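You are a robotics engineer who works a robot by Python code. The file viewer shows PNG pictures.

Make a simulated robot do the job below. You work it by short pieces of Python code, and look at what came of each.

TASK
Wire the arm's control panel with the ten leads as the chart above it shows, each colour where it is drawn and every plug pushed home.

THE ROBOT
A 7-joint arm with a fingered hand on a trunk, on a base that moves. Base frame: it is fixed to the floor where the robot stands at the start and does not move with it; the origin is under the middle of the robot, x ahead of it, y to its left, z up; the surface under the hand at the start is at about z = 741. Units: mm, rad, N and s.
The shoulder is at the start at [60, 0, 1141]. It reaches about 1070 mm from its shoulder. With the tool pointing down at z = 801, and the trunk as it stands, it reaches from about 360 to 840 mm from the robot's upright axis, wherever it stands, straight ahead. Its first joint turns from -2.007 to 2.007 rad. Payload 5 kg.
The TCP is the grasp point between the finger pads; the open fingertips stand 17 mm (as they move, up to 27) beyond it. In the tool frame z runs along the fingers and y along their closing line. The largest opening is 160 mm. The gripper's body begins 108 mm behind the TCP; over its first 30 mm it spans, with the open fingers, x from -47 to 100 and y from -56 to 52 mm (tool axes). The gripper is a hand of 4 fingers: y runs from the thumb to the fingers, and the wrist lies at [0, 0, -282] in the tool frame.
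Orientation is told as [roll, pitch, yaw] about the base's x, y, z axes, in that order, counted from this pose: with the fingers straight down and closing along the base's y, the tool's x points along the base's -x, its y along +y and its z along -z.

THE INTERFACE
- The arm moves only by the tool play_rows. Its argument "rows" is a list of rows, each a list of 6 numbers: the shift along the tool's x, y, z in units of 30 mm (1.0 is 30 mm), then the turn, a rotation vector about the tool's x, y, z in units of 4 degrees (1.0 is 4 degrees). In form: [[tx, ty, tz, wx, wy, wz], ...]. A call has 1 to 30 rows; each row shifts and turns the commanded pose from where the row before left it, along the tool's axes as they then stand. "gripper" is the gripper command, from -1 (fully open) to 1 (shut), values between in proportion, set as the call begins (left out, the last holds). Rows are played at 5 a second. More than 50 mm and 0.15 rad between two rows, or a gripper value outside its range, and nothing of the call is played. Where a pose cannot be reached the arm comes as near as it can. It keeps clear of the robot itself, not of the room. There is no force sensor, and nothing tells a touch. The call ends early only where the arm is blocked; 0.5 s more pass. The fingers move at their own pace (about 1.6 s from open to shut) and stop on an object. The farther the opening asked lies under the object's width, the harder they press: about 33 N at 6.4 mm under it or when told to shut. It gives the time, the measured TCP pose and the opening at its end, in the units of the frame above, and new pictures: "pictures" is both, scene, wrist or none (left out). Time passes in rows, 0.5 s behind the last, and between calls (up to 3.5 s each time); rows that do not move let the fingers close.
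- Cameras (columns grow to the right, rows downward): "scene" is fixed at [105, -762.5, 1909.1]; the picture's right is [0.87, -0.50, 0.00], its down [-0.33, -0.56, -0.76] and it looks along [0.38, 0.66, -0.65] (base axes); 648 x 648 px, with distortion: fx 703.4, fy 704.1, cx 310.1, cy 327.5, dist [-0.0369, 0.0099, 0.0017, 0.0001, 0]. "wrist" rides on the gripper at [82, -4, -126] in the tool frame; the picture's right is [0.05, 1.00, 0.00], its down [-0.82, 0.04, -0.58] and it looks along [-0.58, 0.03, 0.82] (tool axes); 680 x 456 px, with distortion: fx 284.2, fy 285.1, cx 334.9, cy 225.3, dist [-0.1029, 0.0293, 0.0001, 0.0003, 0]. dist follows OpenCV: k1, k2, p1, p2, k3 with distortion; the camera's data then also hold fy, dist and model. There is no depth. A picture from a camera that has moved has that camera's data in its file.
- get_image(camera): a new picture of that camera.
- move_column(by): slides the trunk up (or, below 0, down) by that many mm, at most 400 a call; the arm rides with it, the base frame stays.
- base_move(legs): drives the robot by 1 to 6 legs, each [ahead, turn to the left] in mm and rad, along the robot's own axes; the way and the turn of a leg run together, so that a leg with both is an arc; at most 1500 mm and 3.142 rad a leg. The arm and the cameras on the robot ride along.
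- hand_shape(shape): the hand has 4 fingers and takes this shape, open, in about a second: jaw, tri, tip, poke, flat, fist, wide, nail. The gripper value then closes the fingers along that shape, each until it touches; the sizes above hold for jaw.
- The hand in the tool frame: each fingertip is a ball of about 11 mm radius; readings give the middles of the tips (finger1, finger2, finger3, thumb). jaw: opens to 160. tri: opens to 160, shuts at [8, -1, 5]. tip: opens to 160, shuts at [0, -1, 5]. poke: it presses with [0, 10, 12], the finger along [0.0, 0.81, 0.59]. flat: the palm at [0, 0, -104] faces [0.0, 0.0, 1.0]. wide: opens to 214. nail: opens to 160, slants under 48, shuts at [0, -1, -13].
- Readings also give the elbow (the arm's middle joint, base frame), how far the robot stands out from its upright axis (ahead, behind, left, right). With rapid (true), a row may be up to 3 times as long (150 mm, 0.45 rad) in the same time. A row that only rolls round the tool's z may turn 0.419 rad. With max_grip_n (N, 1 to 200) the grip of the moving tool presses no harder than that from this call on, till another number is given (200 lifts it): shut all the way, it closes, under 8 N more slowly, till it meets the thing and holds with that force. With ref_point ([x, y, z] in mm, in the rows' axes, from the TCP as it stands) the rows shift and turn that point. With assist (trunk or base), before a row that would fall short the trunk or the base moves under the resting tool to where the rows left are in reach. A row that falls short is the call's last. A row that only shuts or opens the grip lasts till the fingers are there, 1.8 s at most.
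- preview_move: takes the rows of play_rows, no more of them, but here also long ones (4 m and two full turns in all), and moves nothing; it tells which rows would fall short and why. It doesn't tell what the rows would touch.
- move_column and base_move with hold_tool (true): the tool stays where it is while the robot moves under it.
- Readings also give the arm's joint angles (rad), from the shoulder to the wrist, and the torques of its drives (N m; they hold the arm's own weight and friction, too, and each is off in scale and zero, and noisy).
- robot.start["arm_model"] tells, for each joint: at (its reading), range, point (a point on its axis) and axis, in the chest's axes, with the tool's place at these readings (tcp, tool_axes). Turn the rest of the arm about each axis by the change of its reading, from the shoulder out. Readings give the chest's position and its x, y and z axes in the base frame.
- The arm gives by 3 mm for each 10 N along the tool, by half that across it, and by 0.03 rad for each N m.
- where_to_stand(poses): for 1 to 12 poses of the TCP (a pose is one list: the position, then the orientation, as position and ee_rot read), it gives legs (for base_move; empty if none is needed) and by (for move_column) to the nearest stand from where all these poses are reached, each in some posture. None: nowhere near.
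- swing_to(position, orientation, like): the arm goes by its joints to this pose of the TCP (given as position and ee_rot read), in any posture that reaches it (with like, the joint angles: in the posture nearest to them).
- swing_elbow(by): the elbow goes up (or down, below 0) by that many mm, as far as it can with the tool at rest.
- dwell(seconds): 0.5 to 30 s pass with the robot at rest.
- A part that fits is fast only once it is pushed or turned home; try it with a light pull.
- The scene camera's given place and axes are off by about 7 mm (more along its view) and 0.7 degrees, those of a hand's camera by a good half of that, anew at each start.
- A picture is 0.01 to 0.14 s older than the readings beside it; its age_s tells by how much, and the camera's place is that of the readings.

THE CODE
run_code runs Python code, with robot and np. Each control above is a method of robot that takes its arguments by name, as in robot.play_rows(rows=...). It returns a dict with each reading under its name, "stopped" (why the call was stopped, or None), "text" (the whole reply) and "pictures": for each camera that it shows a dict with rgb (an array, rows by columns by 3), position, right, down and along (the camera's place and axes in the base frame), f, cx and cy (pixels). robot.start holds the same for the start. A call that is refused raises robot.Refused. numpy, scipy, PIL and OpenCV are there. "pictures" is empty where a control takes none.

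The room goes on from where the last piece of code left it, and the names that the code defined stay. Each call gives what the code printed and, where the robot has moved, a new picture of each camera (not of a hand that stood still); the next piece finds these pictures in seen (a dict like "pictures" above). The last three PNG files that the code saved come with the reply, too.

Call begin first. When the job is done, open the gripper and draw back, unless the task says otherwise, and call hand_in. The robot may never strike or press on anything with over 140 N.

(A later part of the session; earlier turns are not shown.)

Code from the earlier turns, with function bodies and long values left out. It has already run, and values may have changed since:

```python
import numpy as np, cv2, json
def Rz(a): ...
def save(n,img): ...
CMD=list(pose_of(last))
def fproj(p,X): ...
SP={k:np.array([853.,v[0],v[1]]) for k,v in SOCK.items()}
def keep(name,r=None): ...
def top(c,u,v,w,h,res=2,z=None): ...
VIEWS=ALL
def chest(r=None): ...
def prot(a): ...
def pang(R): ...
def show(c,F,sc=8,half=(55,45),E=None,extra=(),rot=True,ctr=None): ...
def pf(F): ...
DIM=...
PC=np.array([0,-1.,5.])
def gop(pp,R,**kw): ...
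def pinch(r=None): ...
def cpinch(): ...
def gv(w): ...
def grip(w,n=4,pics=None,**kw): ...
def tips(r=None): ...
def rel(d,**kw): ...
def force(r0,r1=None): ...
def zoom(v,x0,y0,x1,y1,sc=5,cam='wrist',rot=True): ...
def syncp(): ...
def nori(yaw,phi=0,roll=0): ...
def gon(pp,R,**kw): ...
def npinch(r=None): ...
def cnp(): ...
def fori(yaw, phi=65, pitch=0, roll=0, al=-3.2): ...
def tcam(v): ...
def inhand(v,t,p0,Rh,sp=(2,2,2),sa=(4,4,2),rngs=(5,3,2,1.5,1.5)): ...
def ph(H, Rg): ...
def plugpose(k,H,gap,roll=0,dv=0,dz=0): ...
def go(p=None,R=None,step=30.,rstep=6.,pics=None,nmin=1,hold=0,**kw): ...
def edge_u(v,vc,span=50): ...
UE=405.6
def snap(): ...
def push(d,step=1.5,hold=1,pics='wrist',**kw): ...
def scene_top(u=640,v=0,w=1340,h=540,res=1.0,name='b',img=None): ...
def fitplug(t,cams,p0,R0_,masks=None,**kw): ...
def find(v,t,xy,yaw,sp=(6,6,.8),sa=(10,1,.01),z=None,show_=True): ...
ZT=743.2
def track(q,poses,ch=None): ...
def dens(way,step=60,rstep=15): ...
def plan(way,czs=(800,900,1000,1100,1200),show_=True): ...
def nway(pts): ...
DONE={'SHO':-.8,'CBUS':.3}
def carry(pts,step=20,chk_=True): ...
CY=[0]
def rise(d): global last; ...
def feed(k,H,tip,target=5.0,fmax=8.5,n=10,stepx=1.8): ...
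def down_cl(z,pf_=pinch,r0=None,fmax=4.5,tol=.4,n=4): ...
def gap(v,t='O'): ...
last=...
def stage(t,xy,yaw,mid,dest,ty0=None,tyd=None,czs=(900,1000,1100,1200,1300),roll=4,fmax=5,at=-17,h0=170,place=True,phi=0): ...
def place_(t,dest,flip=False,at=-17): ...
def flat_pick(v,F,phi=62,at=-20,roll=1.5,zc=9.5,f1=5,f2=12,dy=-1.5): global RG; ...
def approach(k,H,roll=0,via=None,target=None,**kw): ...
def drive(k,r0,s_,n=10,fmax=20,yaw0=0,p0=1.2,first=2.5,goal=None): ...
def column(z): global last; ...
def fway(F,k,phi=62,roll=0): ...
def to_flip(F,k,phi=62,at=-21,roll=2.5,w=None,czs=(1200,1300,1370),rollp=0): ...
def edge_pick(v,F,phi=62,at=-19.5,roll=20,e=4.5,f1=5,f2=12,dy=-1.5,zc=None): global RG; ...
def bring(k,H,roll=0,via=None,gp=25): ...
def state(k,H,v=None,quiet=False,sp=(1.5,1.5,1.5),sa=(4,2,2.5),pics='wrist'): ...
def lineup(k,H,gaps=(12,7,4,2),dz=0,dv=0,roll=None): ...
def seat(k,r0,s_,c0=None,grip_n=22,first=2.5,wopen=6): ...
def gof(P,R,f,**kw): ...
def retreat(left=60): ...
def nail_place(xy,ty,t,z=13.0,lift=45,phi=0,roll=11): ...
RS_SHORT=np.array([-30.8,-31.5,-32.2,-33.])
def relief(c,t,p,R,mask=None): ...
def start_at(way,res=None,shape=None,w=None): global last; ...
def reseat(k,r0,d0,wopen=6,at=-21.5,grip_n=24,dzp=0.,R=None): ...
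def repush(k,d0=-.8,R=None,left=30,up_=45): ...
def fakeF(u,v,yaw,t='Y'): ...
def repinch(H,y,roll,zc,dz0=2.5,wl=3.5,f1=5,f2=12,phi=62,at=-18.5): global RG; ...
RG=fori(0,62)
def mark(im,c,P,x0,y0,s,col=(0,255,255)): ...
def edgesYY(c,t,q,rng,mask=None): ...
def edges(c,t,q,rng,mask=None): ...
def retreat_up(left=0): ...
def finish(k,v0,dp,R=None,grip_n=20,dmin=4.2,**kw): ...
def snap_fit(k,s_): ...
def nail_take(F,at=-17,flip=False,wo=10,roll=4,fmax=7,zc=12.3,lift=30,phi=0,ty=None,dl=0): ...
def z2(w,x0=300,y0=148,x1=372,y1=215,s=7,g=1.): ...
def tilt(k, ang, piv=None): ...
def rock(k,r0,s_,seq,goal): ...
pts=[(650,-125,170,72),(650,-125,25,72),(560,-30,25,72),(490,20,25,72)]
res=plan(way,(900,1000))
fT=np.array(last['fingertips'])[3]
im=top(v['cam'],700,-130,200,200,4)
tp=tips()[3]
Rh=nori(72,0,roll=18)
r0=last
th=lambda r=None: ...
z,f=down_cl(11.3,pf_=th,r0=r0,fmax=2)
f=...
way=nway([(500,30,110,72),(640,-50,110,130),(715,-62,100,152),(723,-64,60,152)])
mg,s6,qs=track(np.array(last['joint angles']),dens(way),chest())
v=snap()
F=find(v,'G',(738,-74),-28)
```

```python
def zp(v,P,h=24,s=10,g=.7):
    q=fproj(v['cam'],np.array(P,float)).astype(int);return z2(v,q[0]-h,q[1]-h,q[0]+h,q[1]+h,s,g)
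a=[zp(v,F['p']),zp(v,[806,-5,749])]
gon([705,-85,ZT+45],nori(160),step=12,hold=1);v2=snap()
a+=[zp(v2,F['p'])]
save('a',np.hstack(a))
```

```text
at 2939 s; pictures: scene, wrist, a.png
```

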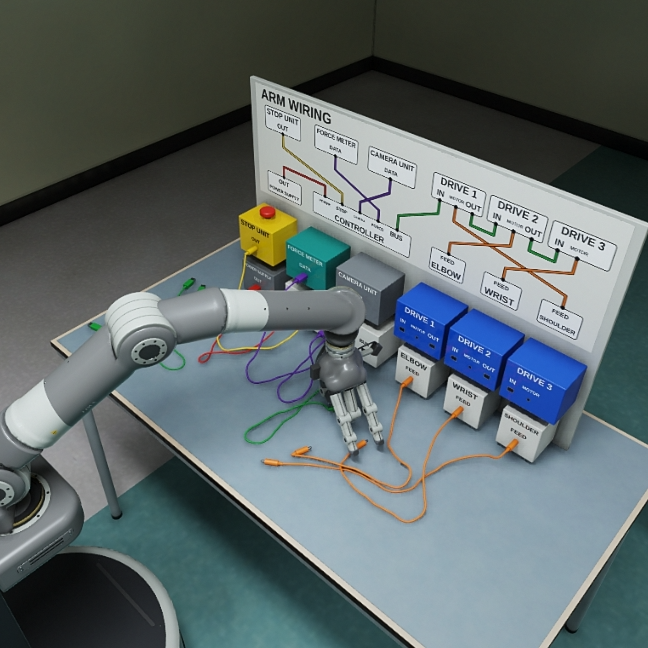

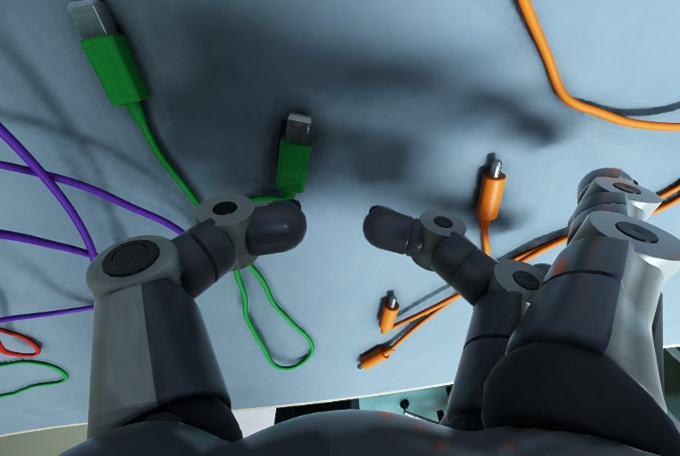

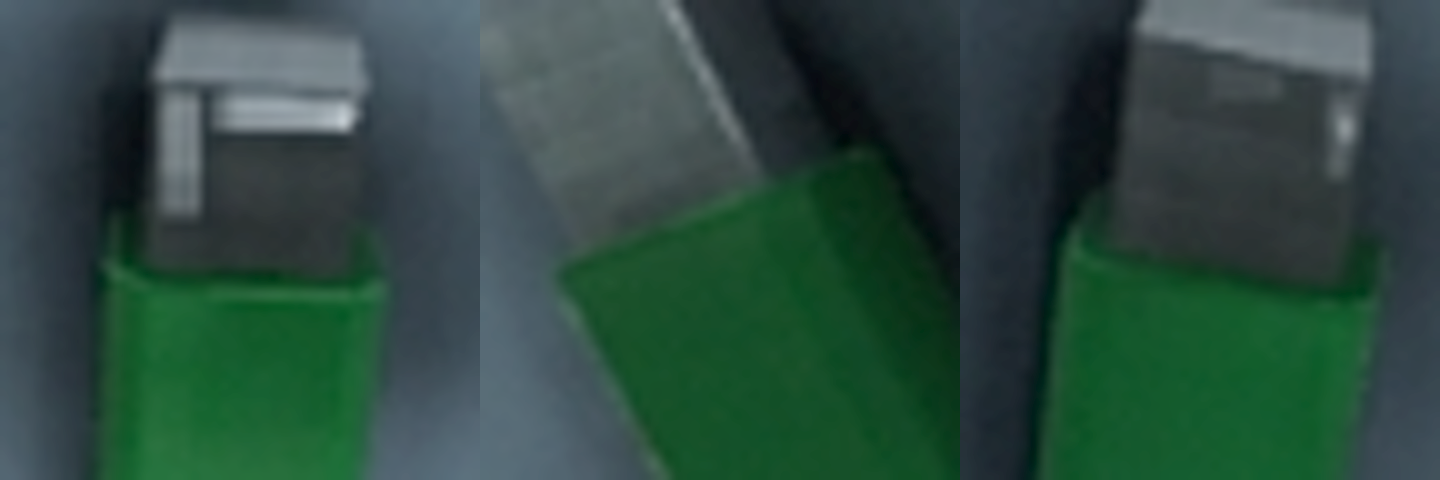

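```python
nail_take(F,at=-15.5,flip=True,wo=10,roll=6,lift=35);CY[0]=152
carry([None,(640,-45,110,175),(545,-10,200,200)],step=16)
rise(200);r=robot.get_image(camera='scene');s1=r['pictures']['scene']['rgb']
rise(130);r=robot.get_image(camera='scene');s2=r['pictures']['scene']['rgb']
save('b',np.hstack([cv2.resize(s[130:520,150:430],None,fx=2,fy=2) for s in (s1,s2)]))
```

```text
down 12.5 [-0.39  0.84  0.77] tips [28.33 13.87 28.16 11.47]
shut 10.8
up 10.8
margin 0.52 q6 1.46
carried [0.688, 0.222, 0.326, 1.606, -0.539, 1.585, 0.398] 10.8
chest z 1098.1 pinch h 400 10.8 None
chest z 1226.7 pinch h 529 10.8 None
at 2957 s; pictures: scene, wrist, a.png, b.png
```

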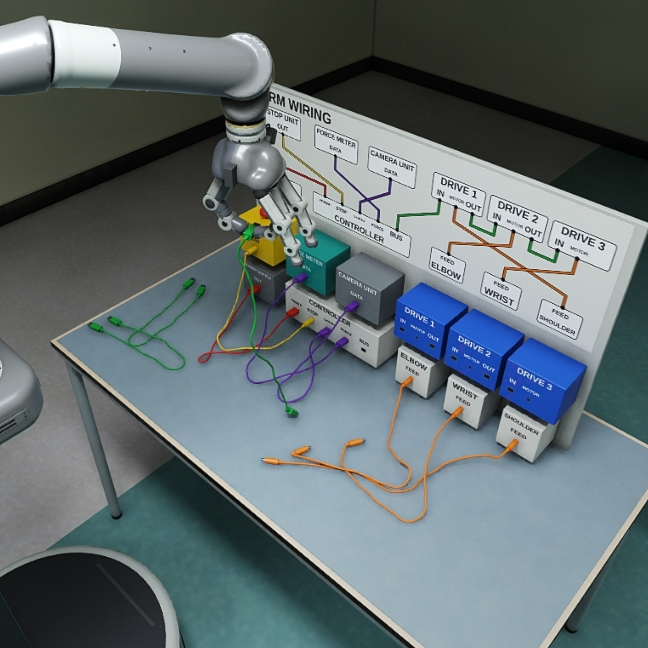

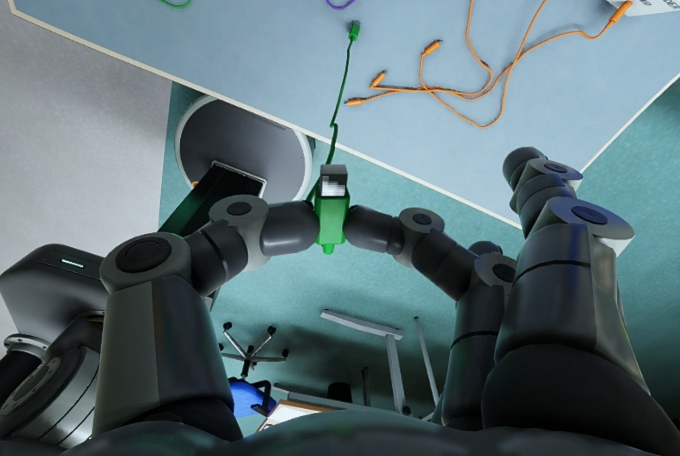

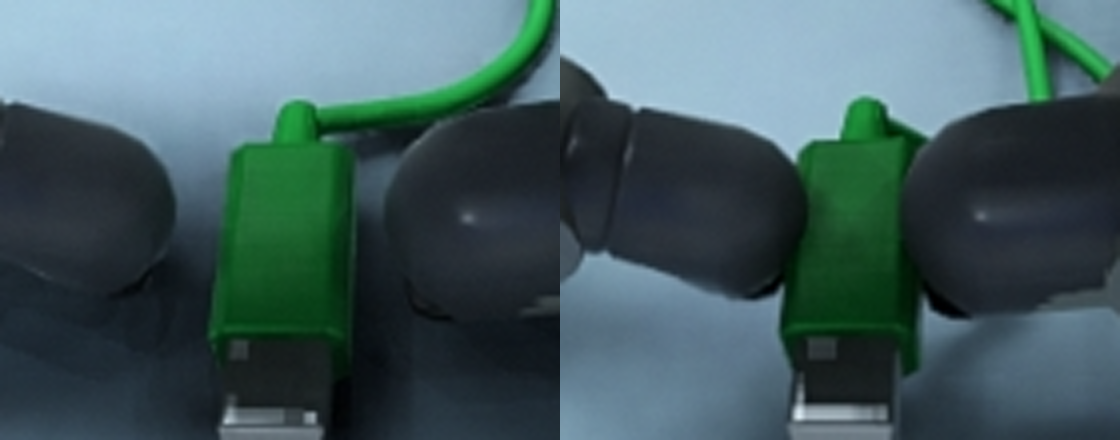

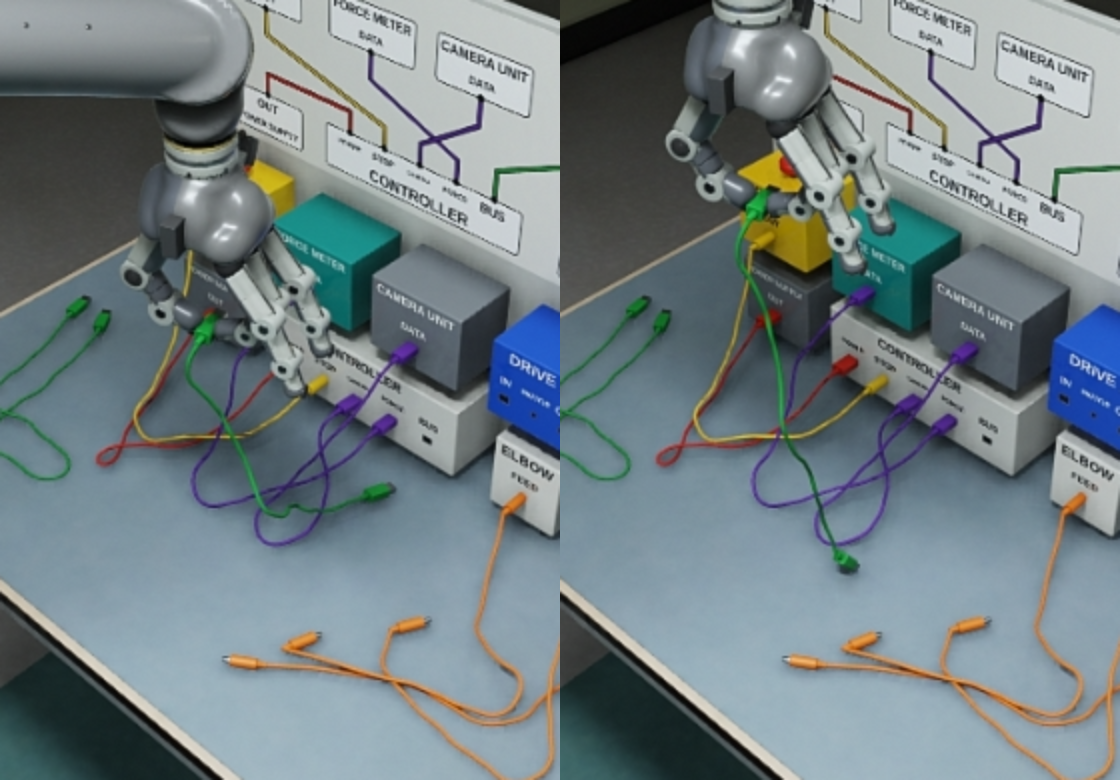

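```python
CY[0]=200
def hh(): return cnp()[2]-ZT
carry([None,(500,110,hh()-5,225)],step=14)
carry([None,(485,200,hh()-30,245)],step=14);rise(-110)
carry([None,(470,340,hh()-10,262)],step=14);rise(-110)
carry([None,(455,430,hh()-20,272)],step=14);rise(-110)
carry([None,(440,465,70,276),(420,468,32,277)],step=14)
Fg=place_('G',(418,468,277),True,at=-15.5)
scene_top(600,250,800,460,1.6,'a')
```

```text
margin 0.32 q6 1.51
carried [0.623, 0.007, 0.433, 1.862, -0.445, 1.513, 0.159] 9.8
margin 0.28 q6 1.41
carried [0.51, -0.044, 0.515, 1.986, -0.382, 1.407, 0.035] 9.7
chest z 1120.5 pinch h 387 9.7 None
margin 0.28 q6 1.38
carried [0.321, 0.003, 0.684, 1.976, -0.396, 1.381, 0.108] 9.6
chest z 1009.2 pinch h 267 9.6 None
margin 0.31 q6 1.33
carried [0.171, 0.112, 0.78, 1.936, -0.457, 1.328, 0.234] 9.7
chest z 900.9 pinch h 136 9.7 None
margin 0.40 q6 1.00
carried [0.077, 0.276, 0.84, 2.094, -0.539, 1.019, 0.52] 9.7
G p [405.36 482.96 749.39] ang [132.29  -0.31  -0.  ] dim [28.  15.7 12.1  2.8] n 49 43 mad 0.21 sd [0.24 0.48 0.78 0.35 0.99 0.01]
e0 13.2
at 2982 s; pictures: scene, wrist, b.png, a.png
```

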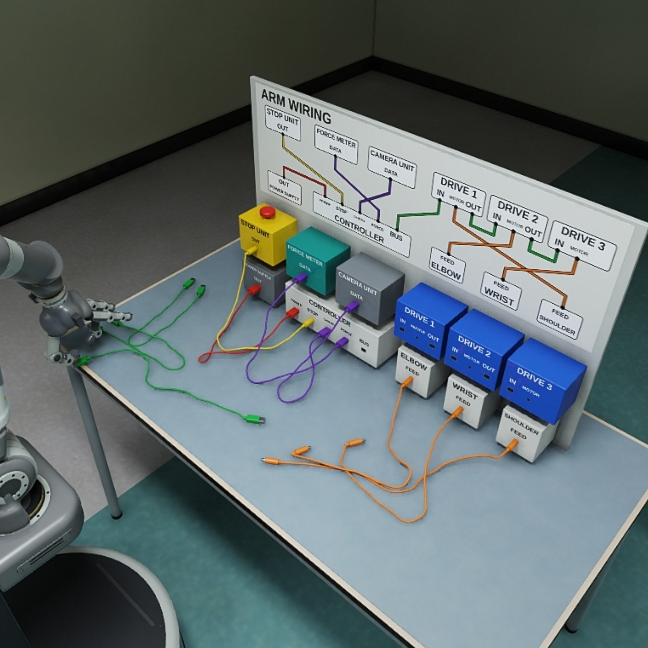

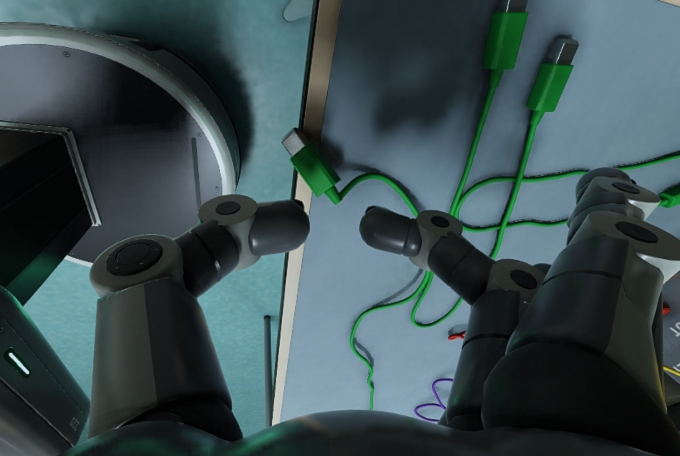

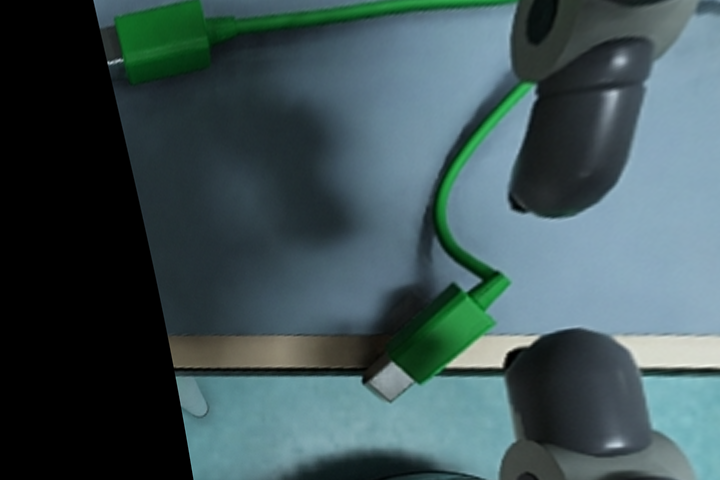

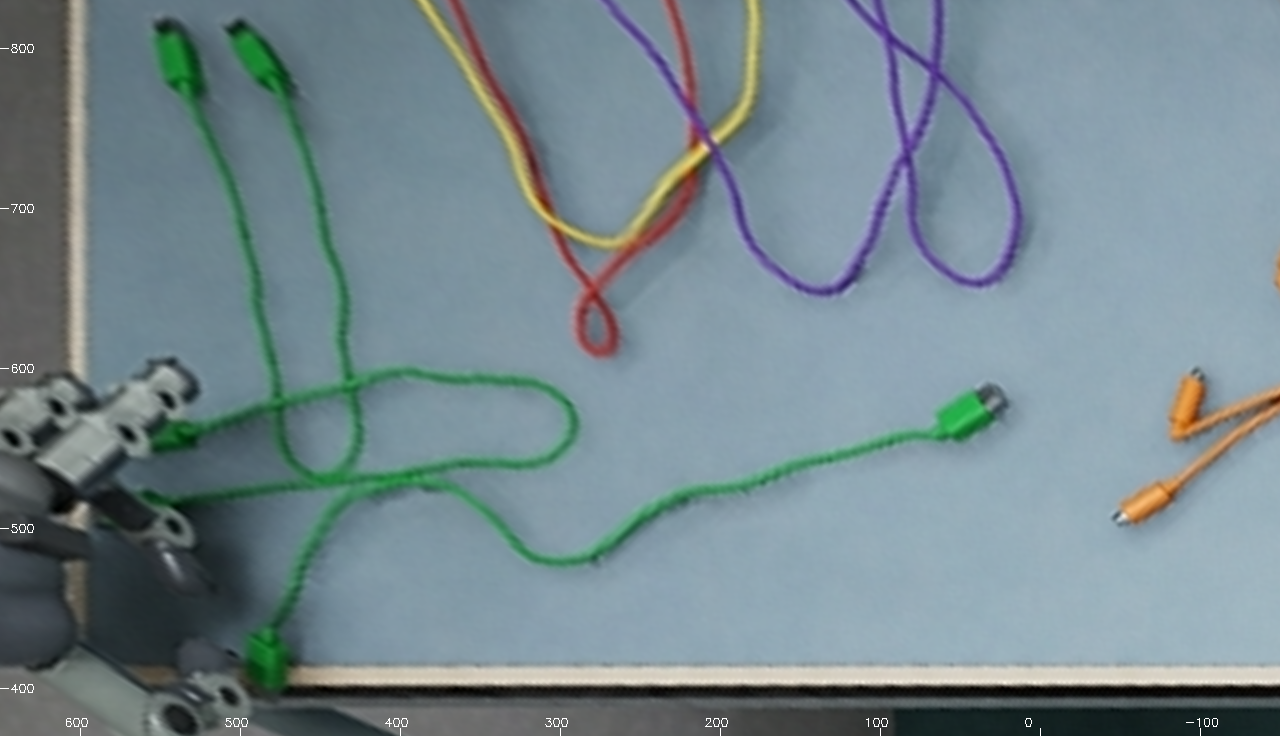

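```python
c=Fg['p']-18*Fg['R'][:,0]
gon([c[0],c[1],ZT+52],nori(312),step=12,pics='wrist',hold=2);v=keep('pre');F=find(v,'G',Fg['p'],132)
nail_take(F,at=-16,flip=True,wo=10,lift=18,roll=6);CY[0]=pang(F['R'])[0]+180
carry([None,(432,510,28,290),(425,545,26,275)],step=10)
push([0,0,-8],step=4,pics=None);push([-5,-6,0],step=4,pics=None)
v=snap();save('c',top(v['cam'],450,520,240,160,3))
```

```text
G p [404.47 485.02 749.97] ang [136.74  -0.49  -0.  ] dim [28.  15.7 12.1  2.8] n 69 54 mad 0.28 sd [0.27 0.28 0.63 0.29 0.96 0.01]
down 14.0 [ 0.91  0.4  -1.44] tips [29.02 14.76 28.96 12.45]
shut 12.3
up 12.2
margin 0.49 q6 1.00
carried [-0.18, 0.408, 0.74, 1.929, -0.642, 1.087, 0.707] 12.2
at 2996 s; pictures: scene, wrist, a.png, c.png
```

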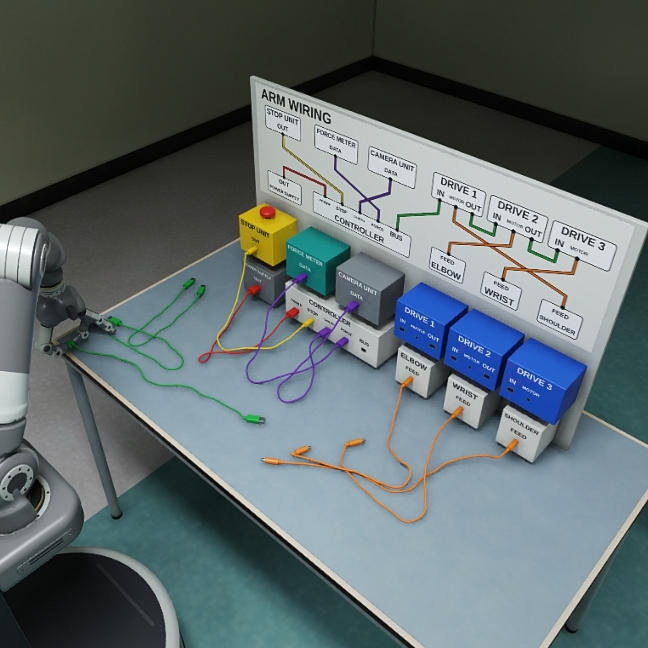

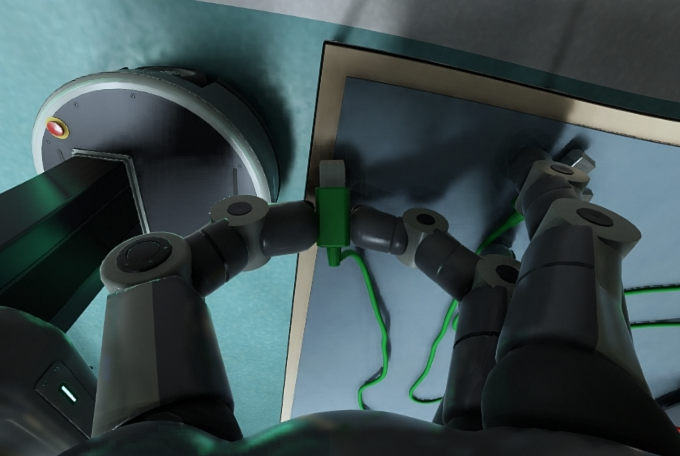

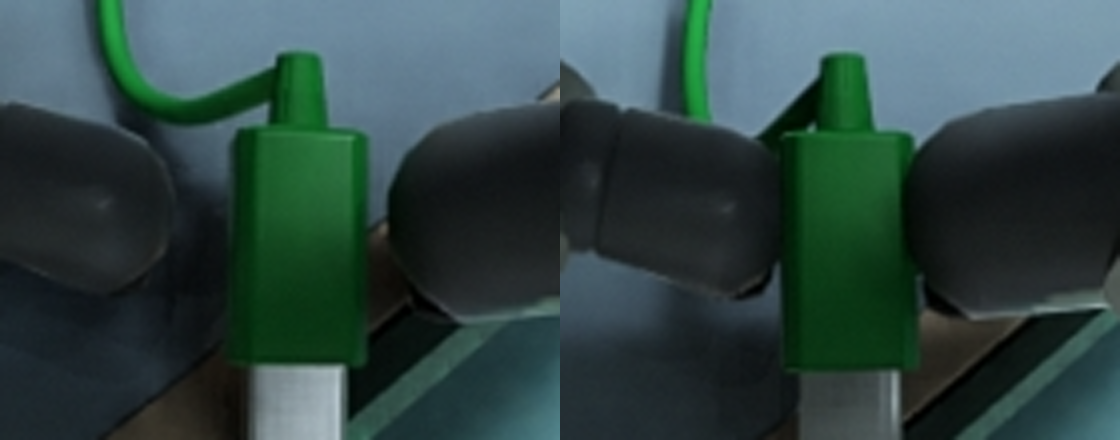

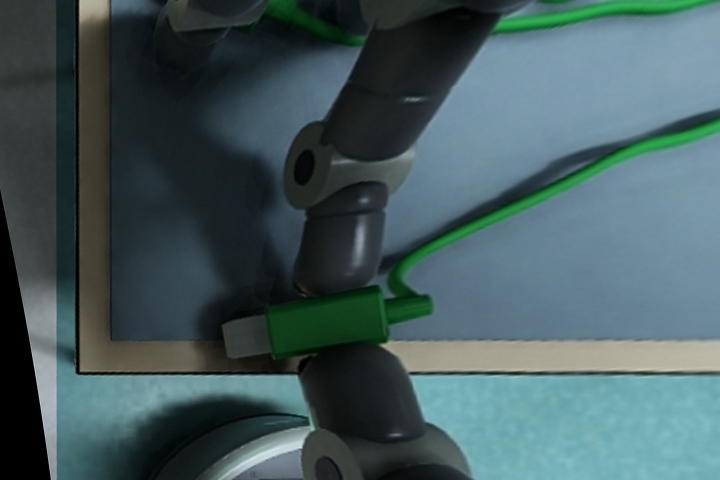

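```python
syncp();gon(np.r_[419,535,ZT+19],nori(274,0,11),step=5,rstep=3,hold=1)
d=np.r_[418,535,ZT+12.5]-npinch();push(d,step=3,hold=1,pics=None)
push(0,hold=5,pics=None,gripper=gv(DIM['G'][1]+8),max_grip_n=200);push([0,0,45],step=8,hold=1,pics='both');syncp();v=VIEWS[-1]
Fg=find(v,'G',(417,552),94,sa=(14,1,.01));print('e0 %.1f'%((Fg['p']-20*Fg['R'][:,0])[0]-UE));save('b',top(v['cam'],470,530,240,180,3))
```

```text
G p [411.24 546.66 748.87] ang [88.97  0.2  -0.  ] dim [28.  15.7 12.1  2.8] n 63 47 mad 0.18 sd [0.18 0.49 0.77 0.42 0.95 0.01]
e0 5.3
at 3001 s; pictures: scene, wrist, b.png
```

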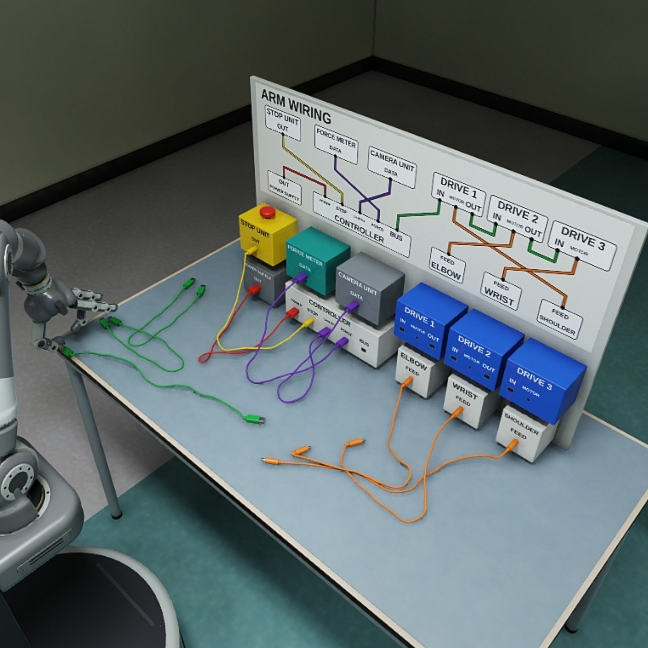

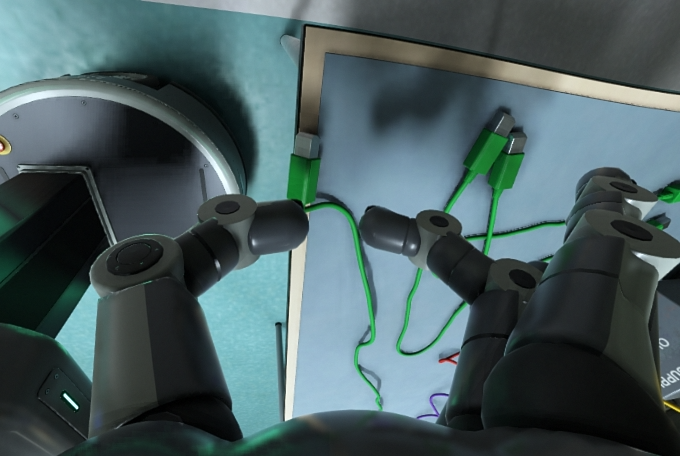

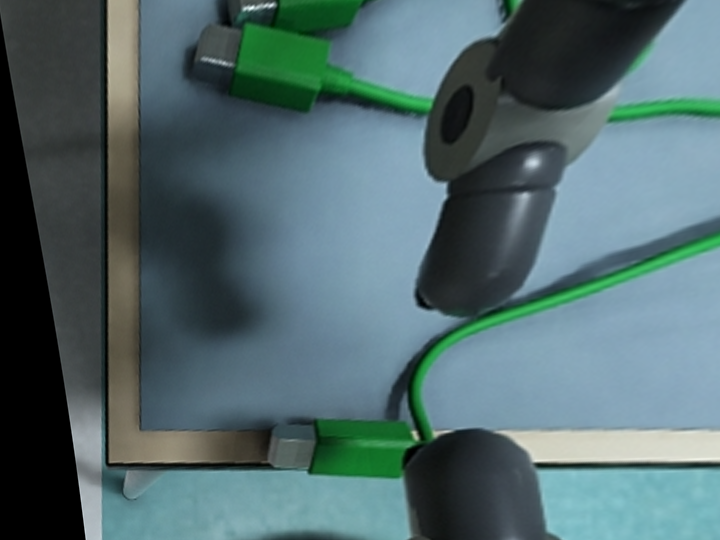

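```python
k='CBUS'
v,F=to_flip(Fg,k,roll=-8,rollp=-15,czs=(1300,1370))
save('a',show(v['cam'],F,6,(60,50),E=F['E'][0],rot=False));print(edge_u(v,F['p'][1]+10,30))
```

```text
plan cz 1370 margin 0.45 q6min 0.90 [-0.3   1.38  0.    2.12 -0.5  -1.55  1.39] [ 0.29  1.72 -0.    1.07  0.11 -0.9   1.54]
plan cz 1300 margin 0.29 q6min 0.94 [-0.3   1.18  0.    2.27 -0.52 -1.53  1.41] [ 0.29  1.52 -0.    1.3   0.12 -0.94  1.54]
swing [-0.234, 1.389, 0.045, 2.105, -0.546, -1.487, 1.325] chest 1374.4
G p [407.77 550.02 750.19] ang [88.04 -0.74  0.  ] dim [28.  15.7 12.1  2.8] n 120 50 mad 0.76 sd [0.13 0.37 0.64 0.32 0.98 0.01]
(np.float64(403.75), np.float64(396.75))
at 3020 s; pictures: scene, wrist, a.png
```

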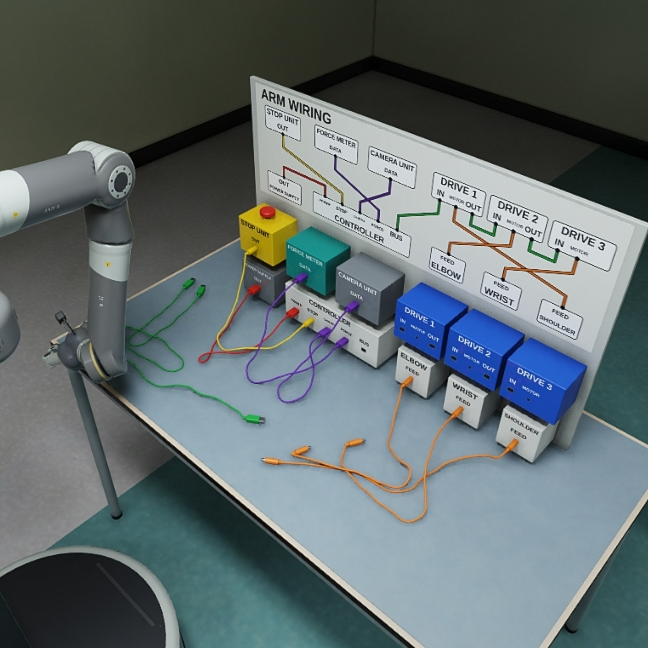

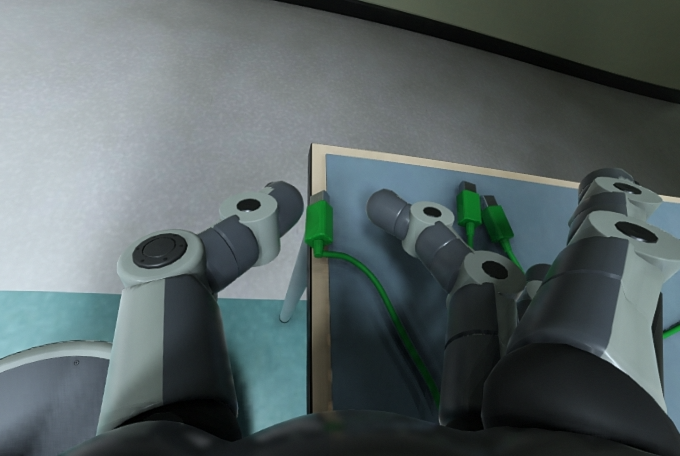

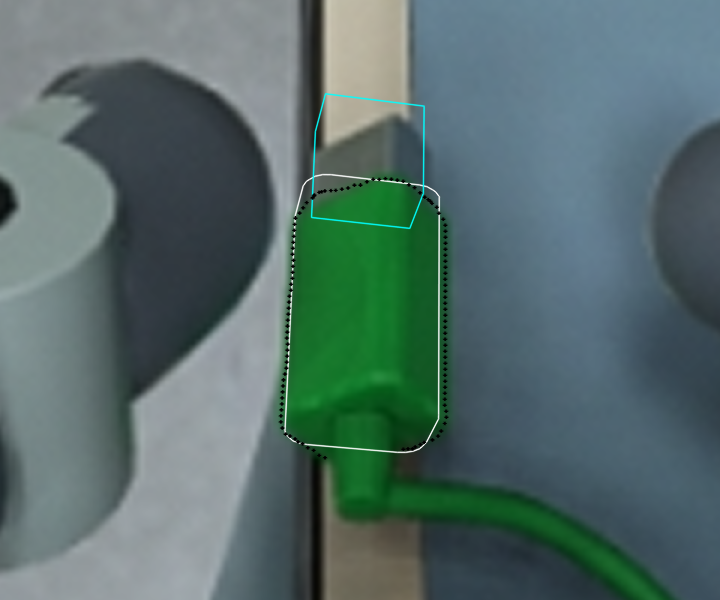

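```python
best=[]
for rr in (-25,-40,-55):
    G_=fitplug('G',[v['cam']],[407,549,ZT+6],prot([88,0,rr]),sp=(4,4,1.5),sa=(6,3,12),rngs=(5,3,2,1.5,1.5));pf(G_);best.append(G_)
G_=max(best,key=lambda h:h['inl']-20*h['mad'])
save('a',show(v['cam'],G_,6,(60,50),E=G_['E'][0],rot=False));print(edge_u(v,500,30),edge_u(v,585,20))
```

```text
G p [408.22 547.85 750.46] ang [ 86.2   -9.45 -44.35] dim [28.  15.7 12.1  2.8] n 120 120 mad 0.15 sd [0.12 0.37 0.53 0.39 0.98 1.58]
G p [408.21 547.78 750.51] ang [ 86.14  -9.55 -45.27] dim [28.  15.7 12.1  2.8] n 121 120 mad 0.14 sd [0.13 0.38 0.55 0.61 0.89 1.7 ]
G p [408.14 547.67 750.66] ang [ 86.26  -9.58 -47.14] dim [28.  15.7 12.1  2.8] n 121 121 mad 0.17 sd [0.13 0.38 0.53 0.81 0.74 1.6 ]
(np.float64(414.9166666666667), np.float64(403.9166666666667)) (np.float64(414.5833333333333), np.float64(403.75))
at 3020 s; pictures: a.png
```

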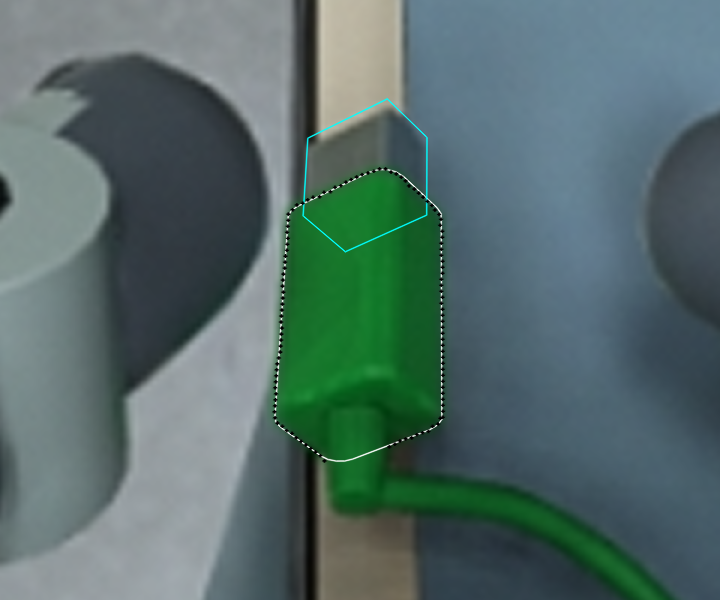

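```python
def grab(F,y,roll,phi=60,at=-21,wo=13,f1=5,f2=12,back=24,dz=0):
    global RG
    t=F['t'];W=DIM[t][1];tgt=F['p']+at*F['R'][:,0]+[0,0,dz];RG=fori(0,phi,roll=roll);R=Rz(y)@RG;n=prot([y,0,roll])[:,2]
    off=cpinch()-pinch()
    mg,s6,qs=track(np.array(last['joint angles']),dens([(CMD[0],CMD[1]),(tgt-R@PC,R)]),chest());print('margin %.2f %.2f'%(mg,s6))
    gop(tgt+off+back*n+[0,0,6],R,step=8,rstep=4,hold=2,gripper=gv(W+wo));r0=last
    d=tgt+8*n-pinch();push(d,step=4,hold=1,pics=None)
    d=tgt-pinch();a=push(d,step=2.5,hold=1);print('off',pinch()-tgt,force(r0),tips()[:,2]-ZT)
    push(0,hold=2,pics=None,gripper=gv(W+6))
    push(0,hold=8,pics='wrist',gripper=1.,max_grip_n=f1);b=VIEWS[-1];print('shut',last['opening'],force(r0),'gap %.1f'%gap(b,t))
    push([0,0,27],step=4,hold=0,pics=None);syncp();grip(None,3,max_grip_n=f2,pics='both');c=keep('x');print('up',last['opening'],'gap %.1f'%gap(c,t))
    Hs=[inhand(c,t,RG.T@np.array([x0,0,-.5])+PC,RG.T@prot([1.5,pp,roll]),sp=(3,3,1.5),sa=(5,4,.1 if t in 'OY' else 6),rngs=(7,5,3,2,1.5,1.5)) for x0 in (-at+1,-at-3,-at-7) for pp in (0,-7)]
    H=max(Hs,key=lambda h:h['inl']-20*h['mad']);ph(H,RG)
    save('a',np.hstack([zoom(a,260,150,400,260,4,rot=False)[:440],zoom(b,290,150,380,260,4,rot=False),show(tcam(c),H,5,(40,44),E=H['E'][0],rot=False)]))
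    return H
H=grab(G_,84.5,-38,at=-22,dz=-1)
```

```text
margin 0.76 1.47
off [-0.69  0.81 -0.97] [-0.33 -0.75  1.46] [116.64  25.05  76.37  -7.43]
shut 15.9 [-0.42 -0.14  0.74] gap 13.5
up 14.3 gap 12.2
in hand: front [21.62 -2.49 -3.61] ang [  3.61  -2.74 -46.76] n 81 80 mad 0.17 sd [0.46 0.12 0.43 0.46 2.99 1.59]
at 3030 s; pictures: scene, wrist, a.png
```

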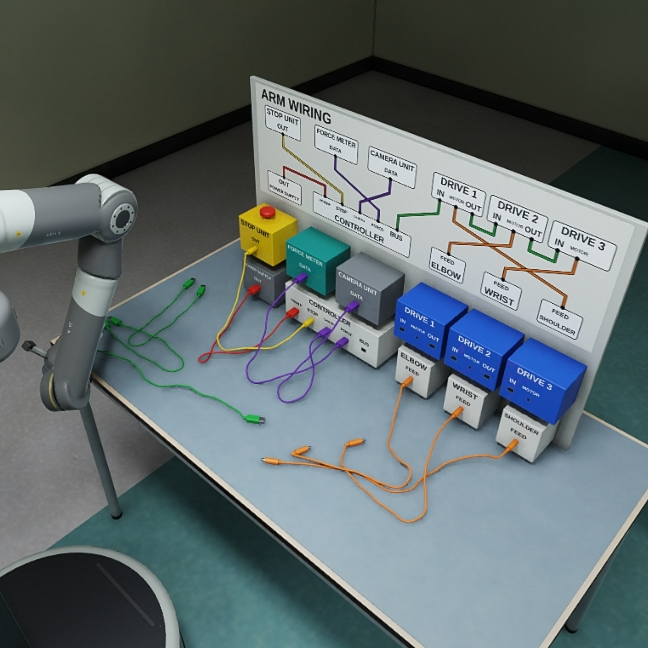

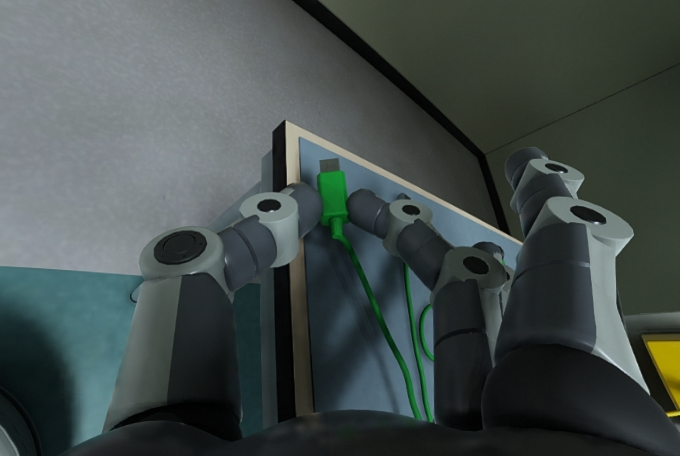

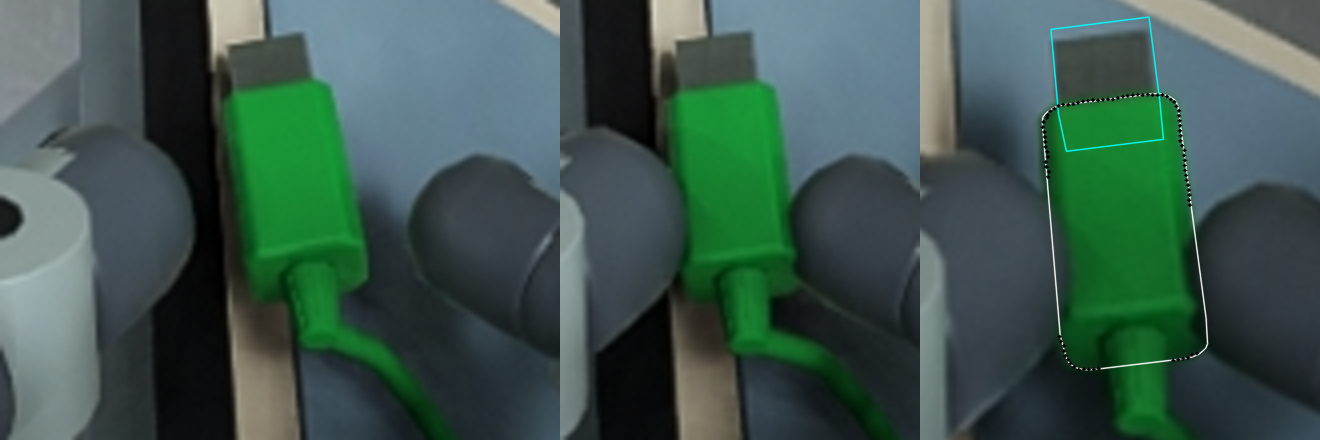

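```python
def pin_off(H):
    d=H['p']-PC;d=d-(d@H['R'][:,0])*H['R'][:,0];return d@H['R']
print(pin_off(H))
off=cpinch()-pinch();RG=fori(0,62,roll=-20)
gop(np.array([410,525,ZT+24])+off,Rz(86)@RG,step=6,rstep=3,hold=2)
d=np.array([409.8,525,ZT+19])-pinch();push(d,step=3,pics=None)
H=repinch(H,86,-20,4.0,dz0=6,wl=3.5,at=-21);print(pin_off(H))
```

```text
[-0.   -0.76 -4.57]
rest 11.816018747171825 [-0.08 -1.22  1.56]
down 3.2/4.0 [0.26 0.31 0.15] [62.16  9.48 13.95 -3.85]
shut 13.5 3.4 [ 0.85 -0.78  2.94] gap 15.3
up 13.5 gap 15.3
in hand: front [22.08  1.43  1.94] ang [  4.62  -0.29 -23.76] n 87 87 mad 0.05 sd [0.43 0.07 0.43 0.31 1.8  0.96]
[ 0.   -1.15  1.73]
at 3043 s; pictures: scene, wrist, a.png
```

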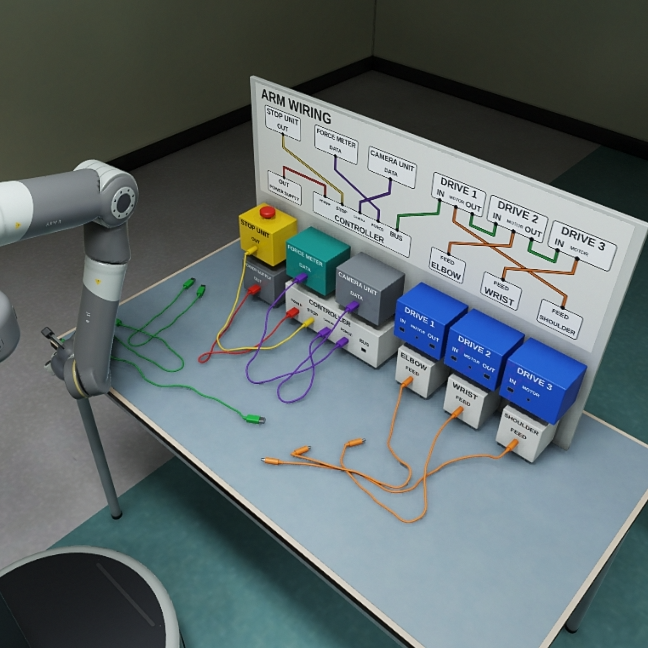

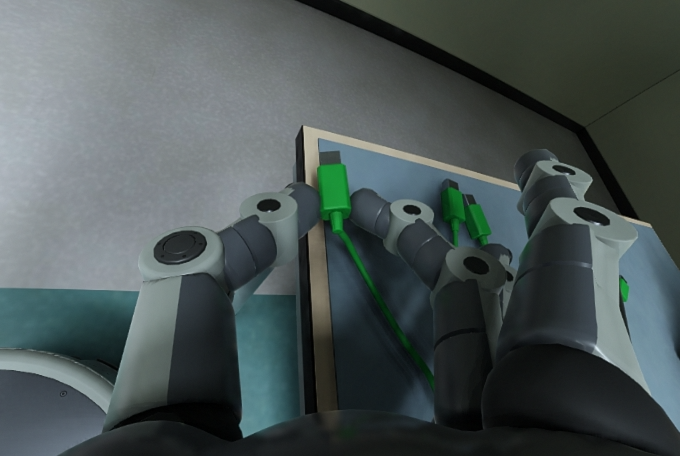

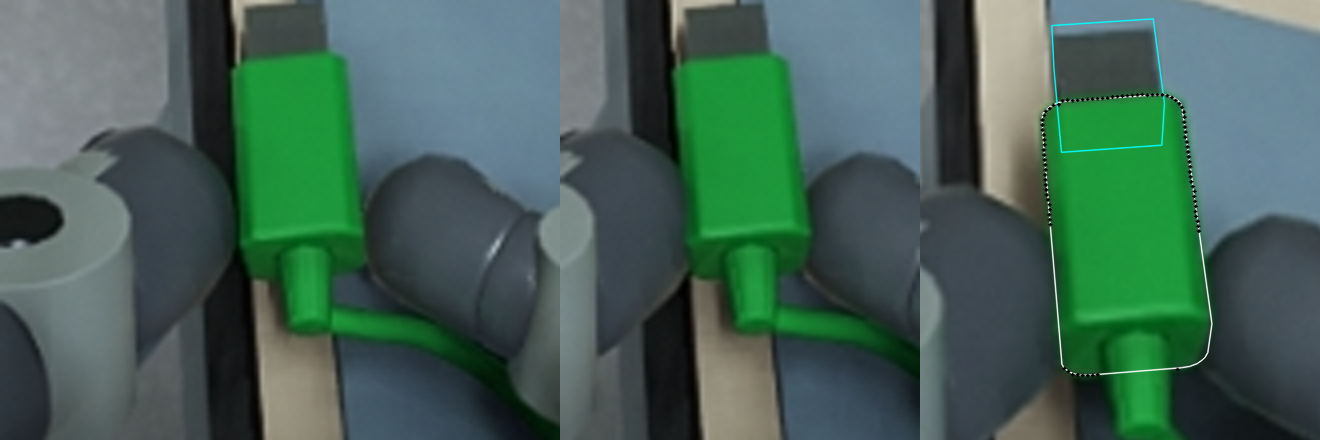

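```python
p1,R1=plugpose(k,H,25,0);print(pang(R1@fori(0,62).T))
syncp();rel([0,0,80],step=12)
gs=[]
for P,R in [((500,300,900),Rz(60)@RG),((540,40,900),Rz(25)@fori(0,62,roll=-12))]:
    gop(P,R,step=18,rstep=4.5,pics='wrist');gs.append(gap(keep('m'),'G'))
for d in ([-150,-50,70],[-80,-50,25],[-25,-45,10]):
    go(p1+d,R1,step=15,rstep=4,pics='wrist');gs.append(gap(keep('m'),'G'))
r0=last
go(p1+[-8,0,6],R1,step=8,hold=1,pics='both');v=keep('m');gs.append(gap(v,'G'))
print(np.round(gs,1),force(r0),tips()-[0,0,ZT],last['joint angles'])
```

```text
[-4.34 -1.6   3.71]
[15.  15.1 15.7 15.6 15.5 15.4] [-2.2   0.11  2.31] [[ 811.17 -111.71   73.05]
 [ 807.3   -27.4    49.3 ]
 [ 780.95 -106.02   21.63]
 [ 810.33    6.95   51.12]] [0.414, 1.644, 0.073, 1.262, -0.086, -0.939, 1.871]
at 3059 s; pictures: scene, wrist
```

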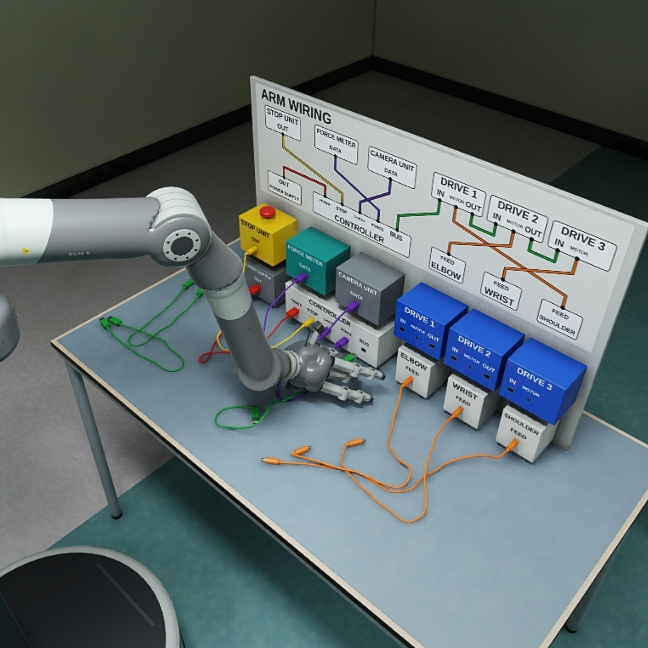

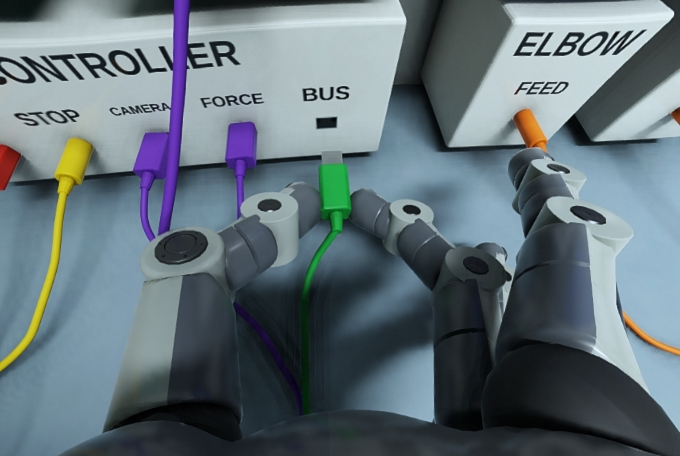

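```python
go(p1,R1,step=6,hold=1)
v0,H1,tip,Rw=lineup(k,H)
print('f1clear %.1f'%(SP[k][0]-tips()[0,0]-11),tips()[:,2]-ZT,'gap %.1f'%gap(v0,'G'))
assert abs(tip[1])<1 and abs(tip[2])<1.3
dp,f0=feed(k,H1,tip,target=7.5,fmax=9)
```

```text
tip [-23.67   0.17   0.74] ang [-1.15  0.55  0.5 ] | hand [22.11  0.84  2.46] [  3.68   0.71 -23.37] inl 87 4 marks 7
tip [-4.46 -0.32 -0.28] ang [-0.07  0.13  0.48] | hand [22.15  0.86  2.48] [  3.94   1.32 -22.36] inl 85 4 marks 7
tip [-2.01  0.32  0.47] ang [-0.1   0.1   0.06] | hand [22.16  0.84  2.48] [  3.92   1.35 -22.78] inl 86 4 marks 6
f1clear 20.7 [70.21 45.02 19.3  46.17] gap 15.3
F, Fv, depth, v, z, yaw, pitch, open, f1clear
[[ 1.8 -0.9 -0.5 -0.5 -0.8 -0.1  0.1 12.8 20. ]
 [ 1.3 -0.6  1.1 -0.3  0.3 -0.3  0.7 12.9 17.5]
 [ 0.8 -0.6  1.6 -0.1  0.2  0.   0.5 13.1 16.3]
 [-5.4  0.5  3.3 -0.1  0.2 -1.   0.2 12.8 15.2]
 [-4.8  0.6  5.3 -0.2  0.2  0.2  0.2 12.3 13.3]
 [-1.9  0.3  5.6 -0.2 -0.1 -0.1  0.5 12.3 13. ]
 [-3.1  0.2  6.4 -0.3  0.   0.2  0.7 12.4 11.7]
 [-6.2  0.2  7.  -0.2 -0.1  0.1  0.7 12.6 11.3]
 [-9.8  0.5  7.9 -0.2  0.1 -0.1  0.6 13.1  9.5]]
at 3071 s; pictures: scene, wrist, a.png, b.png
```

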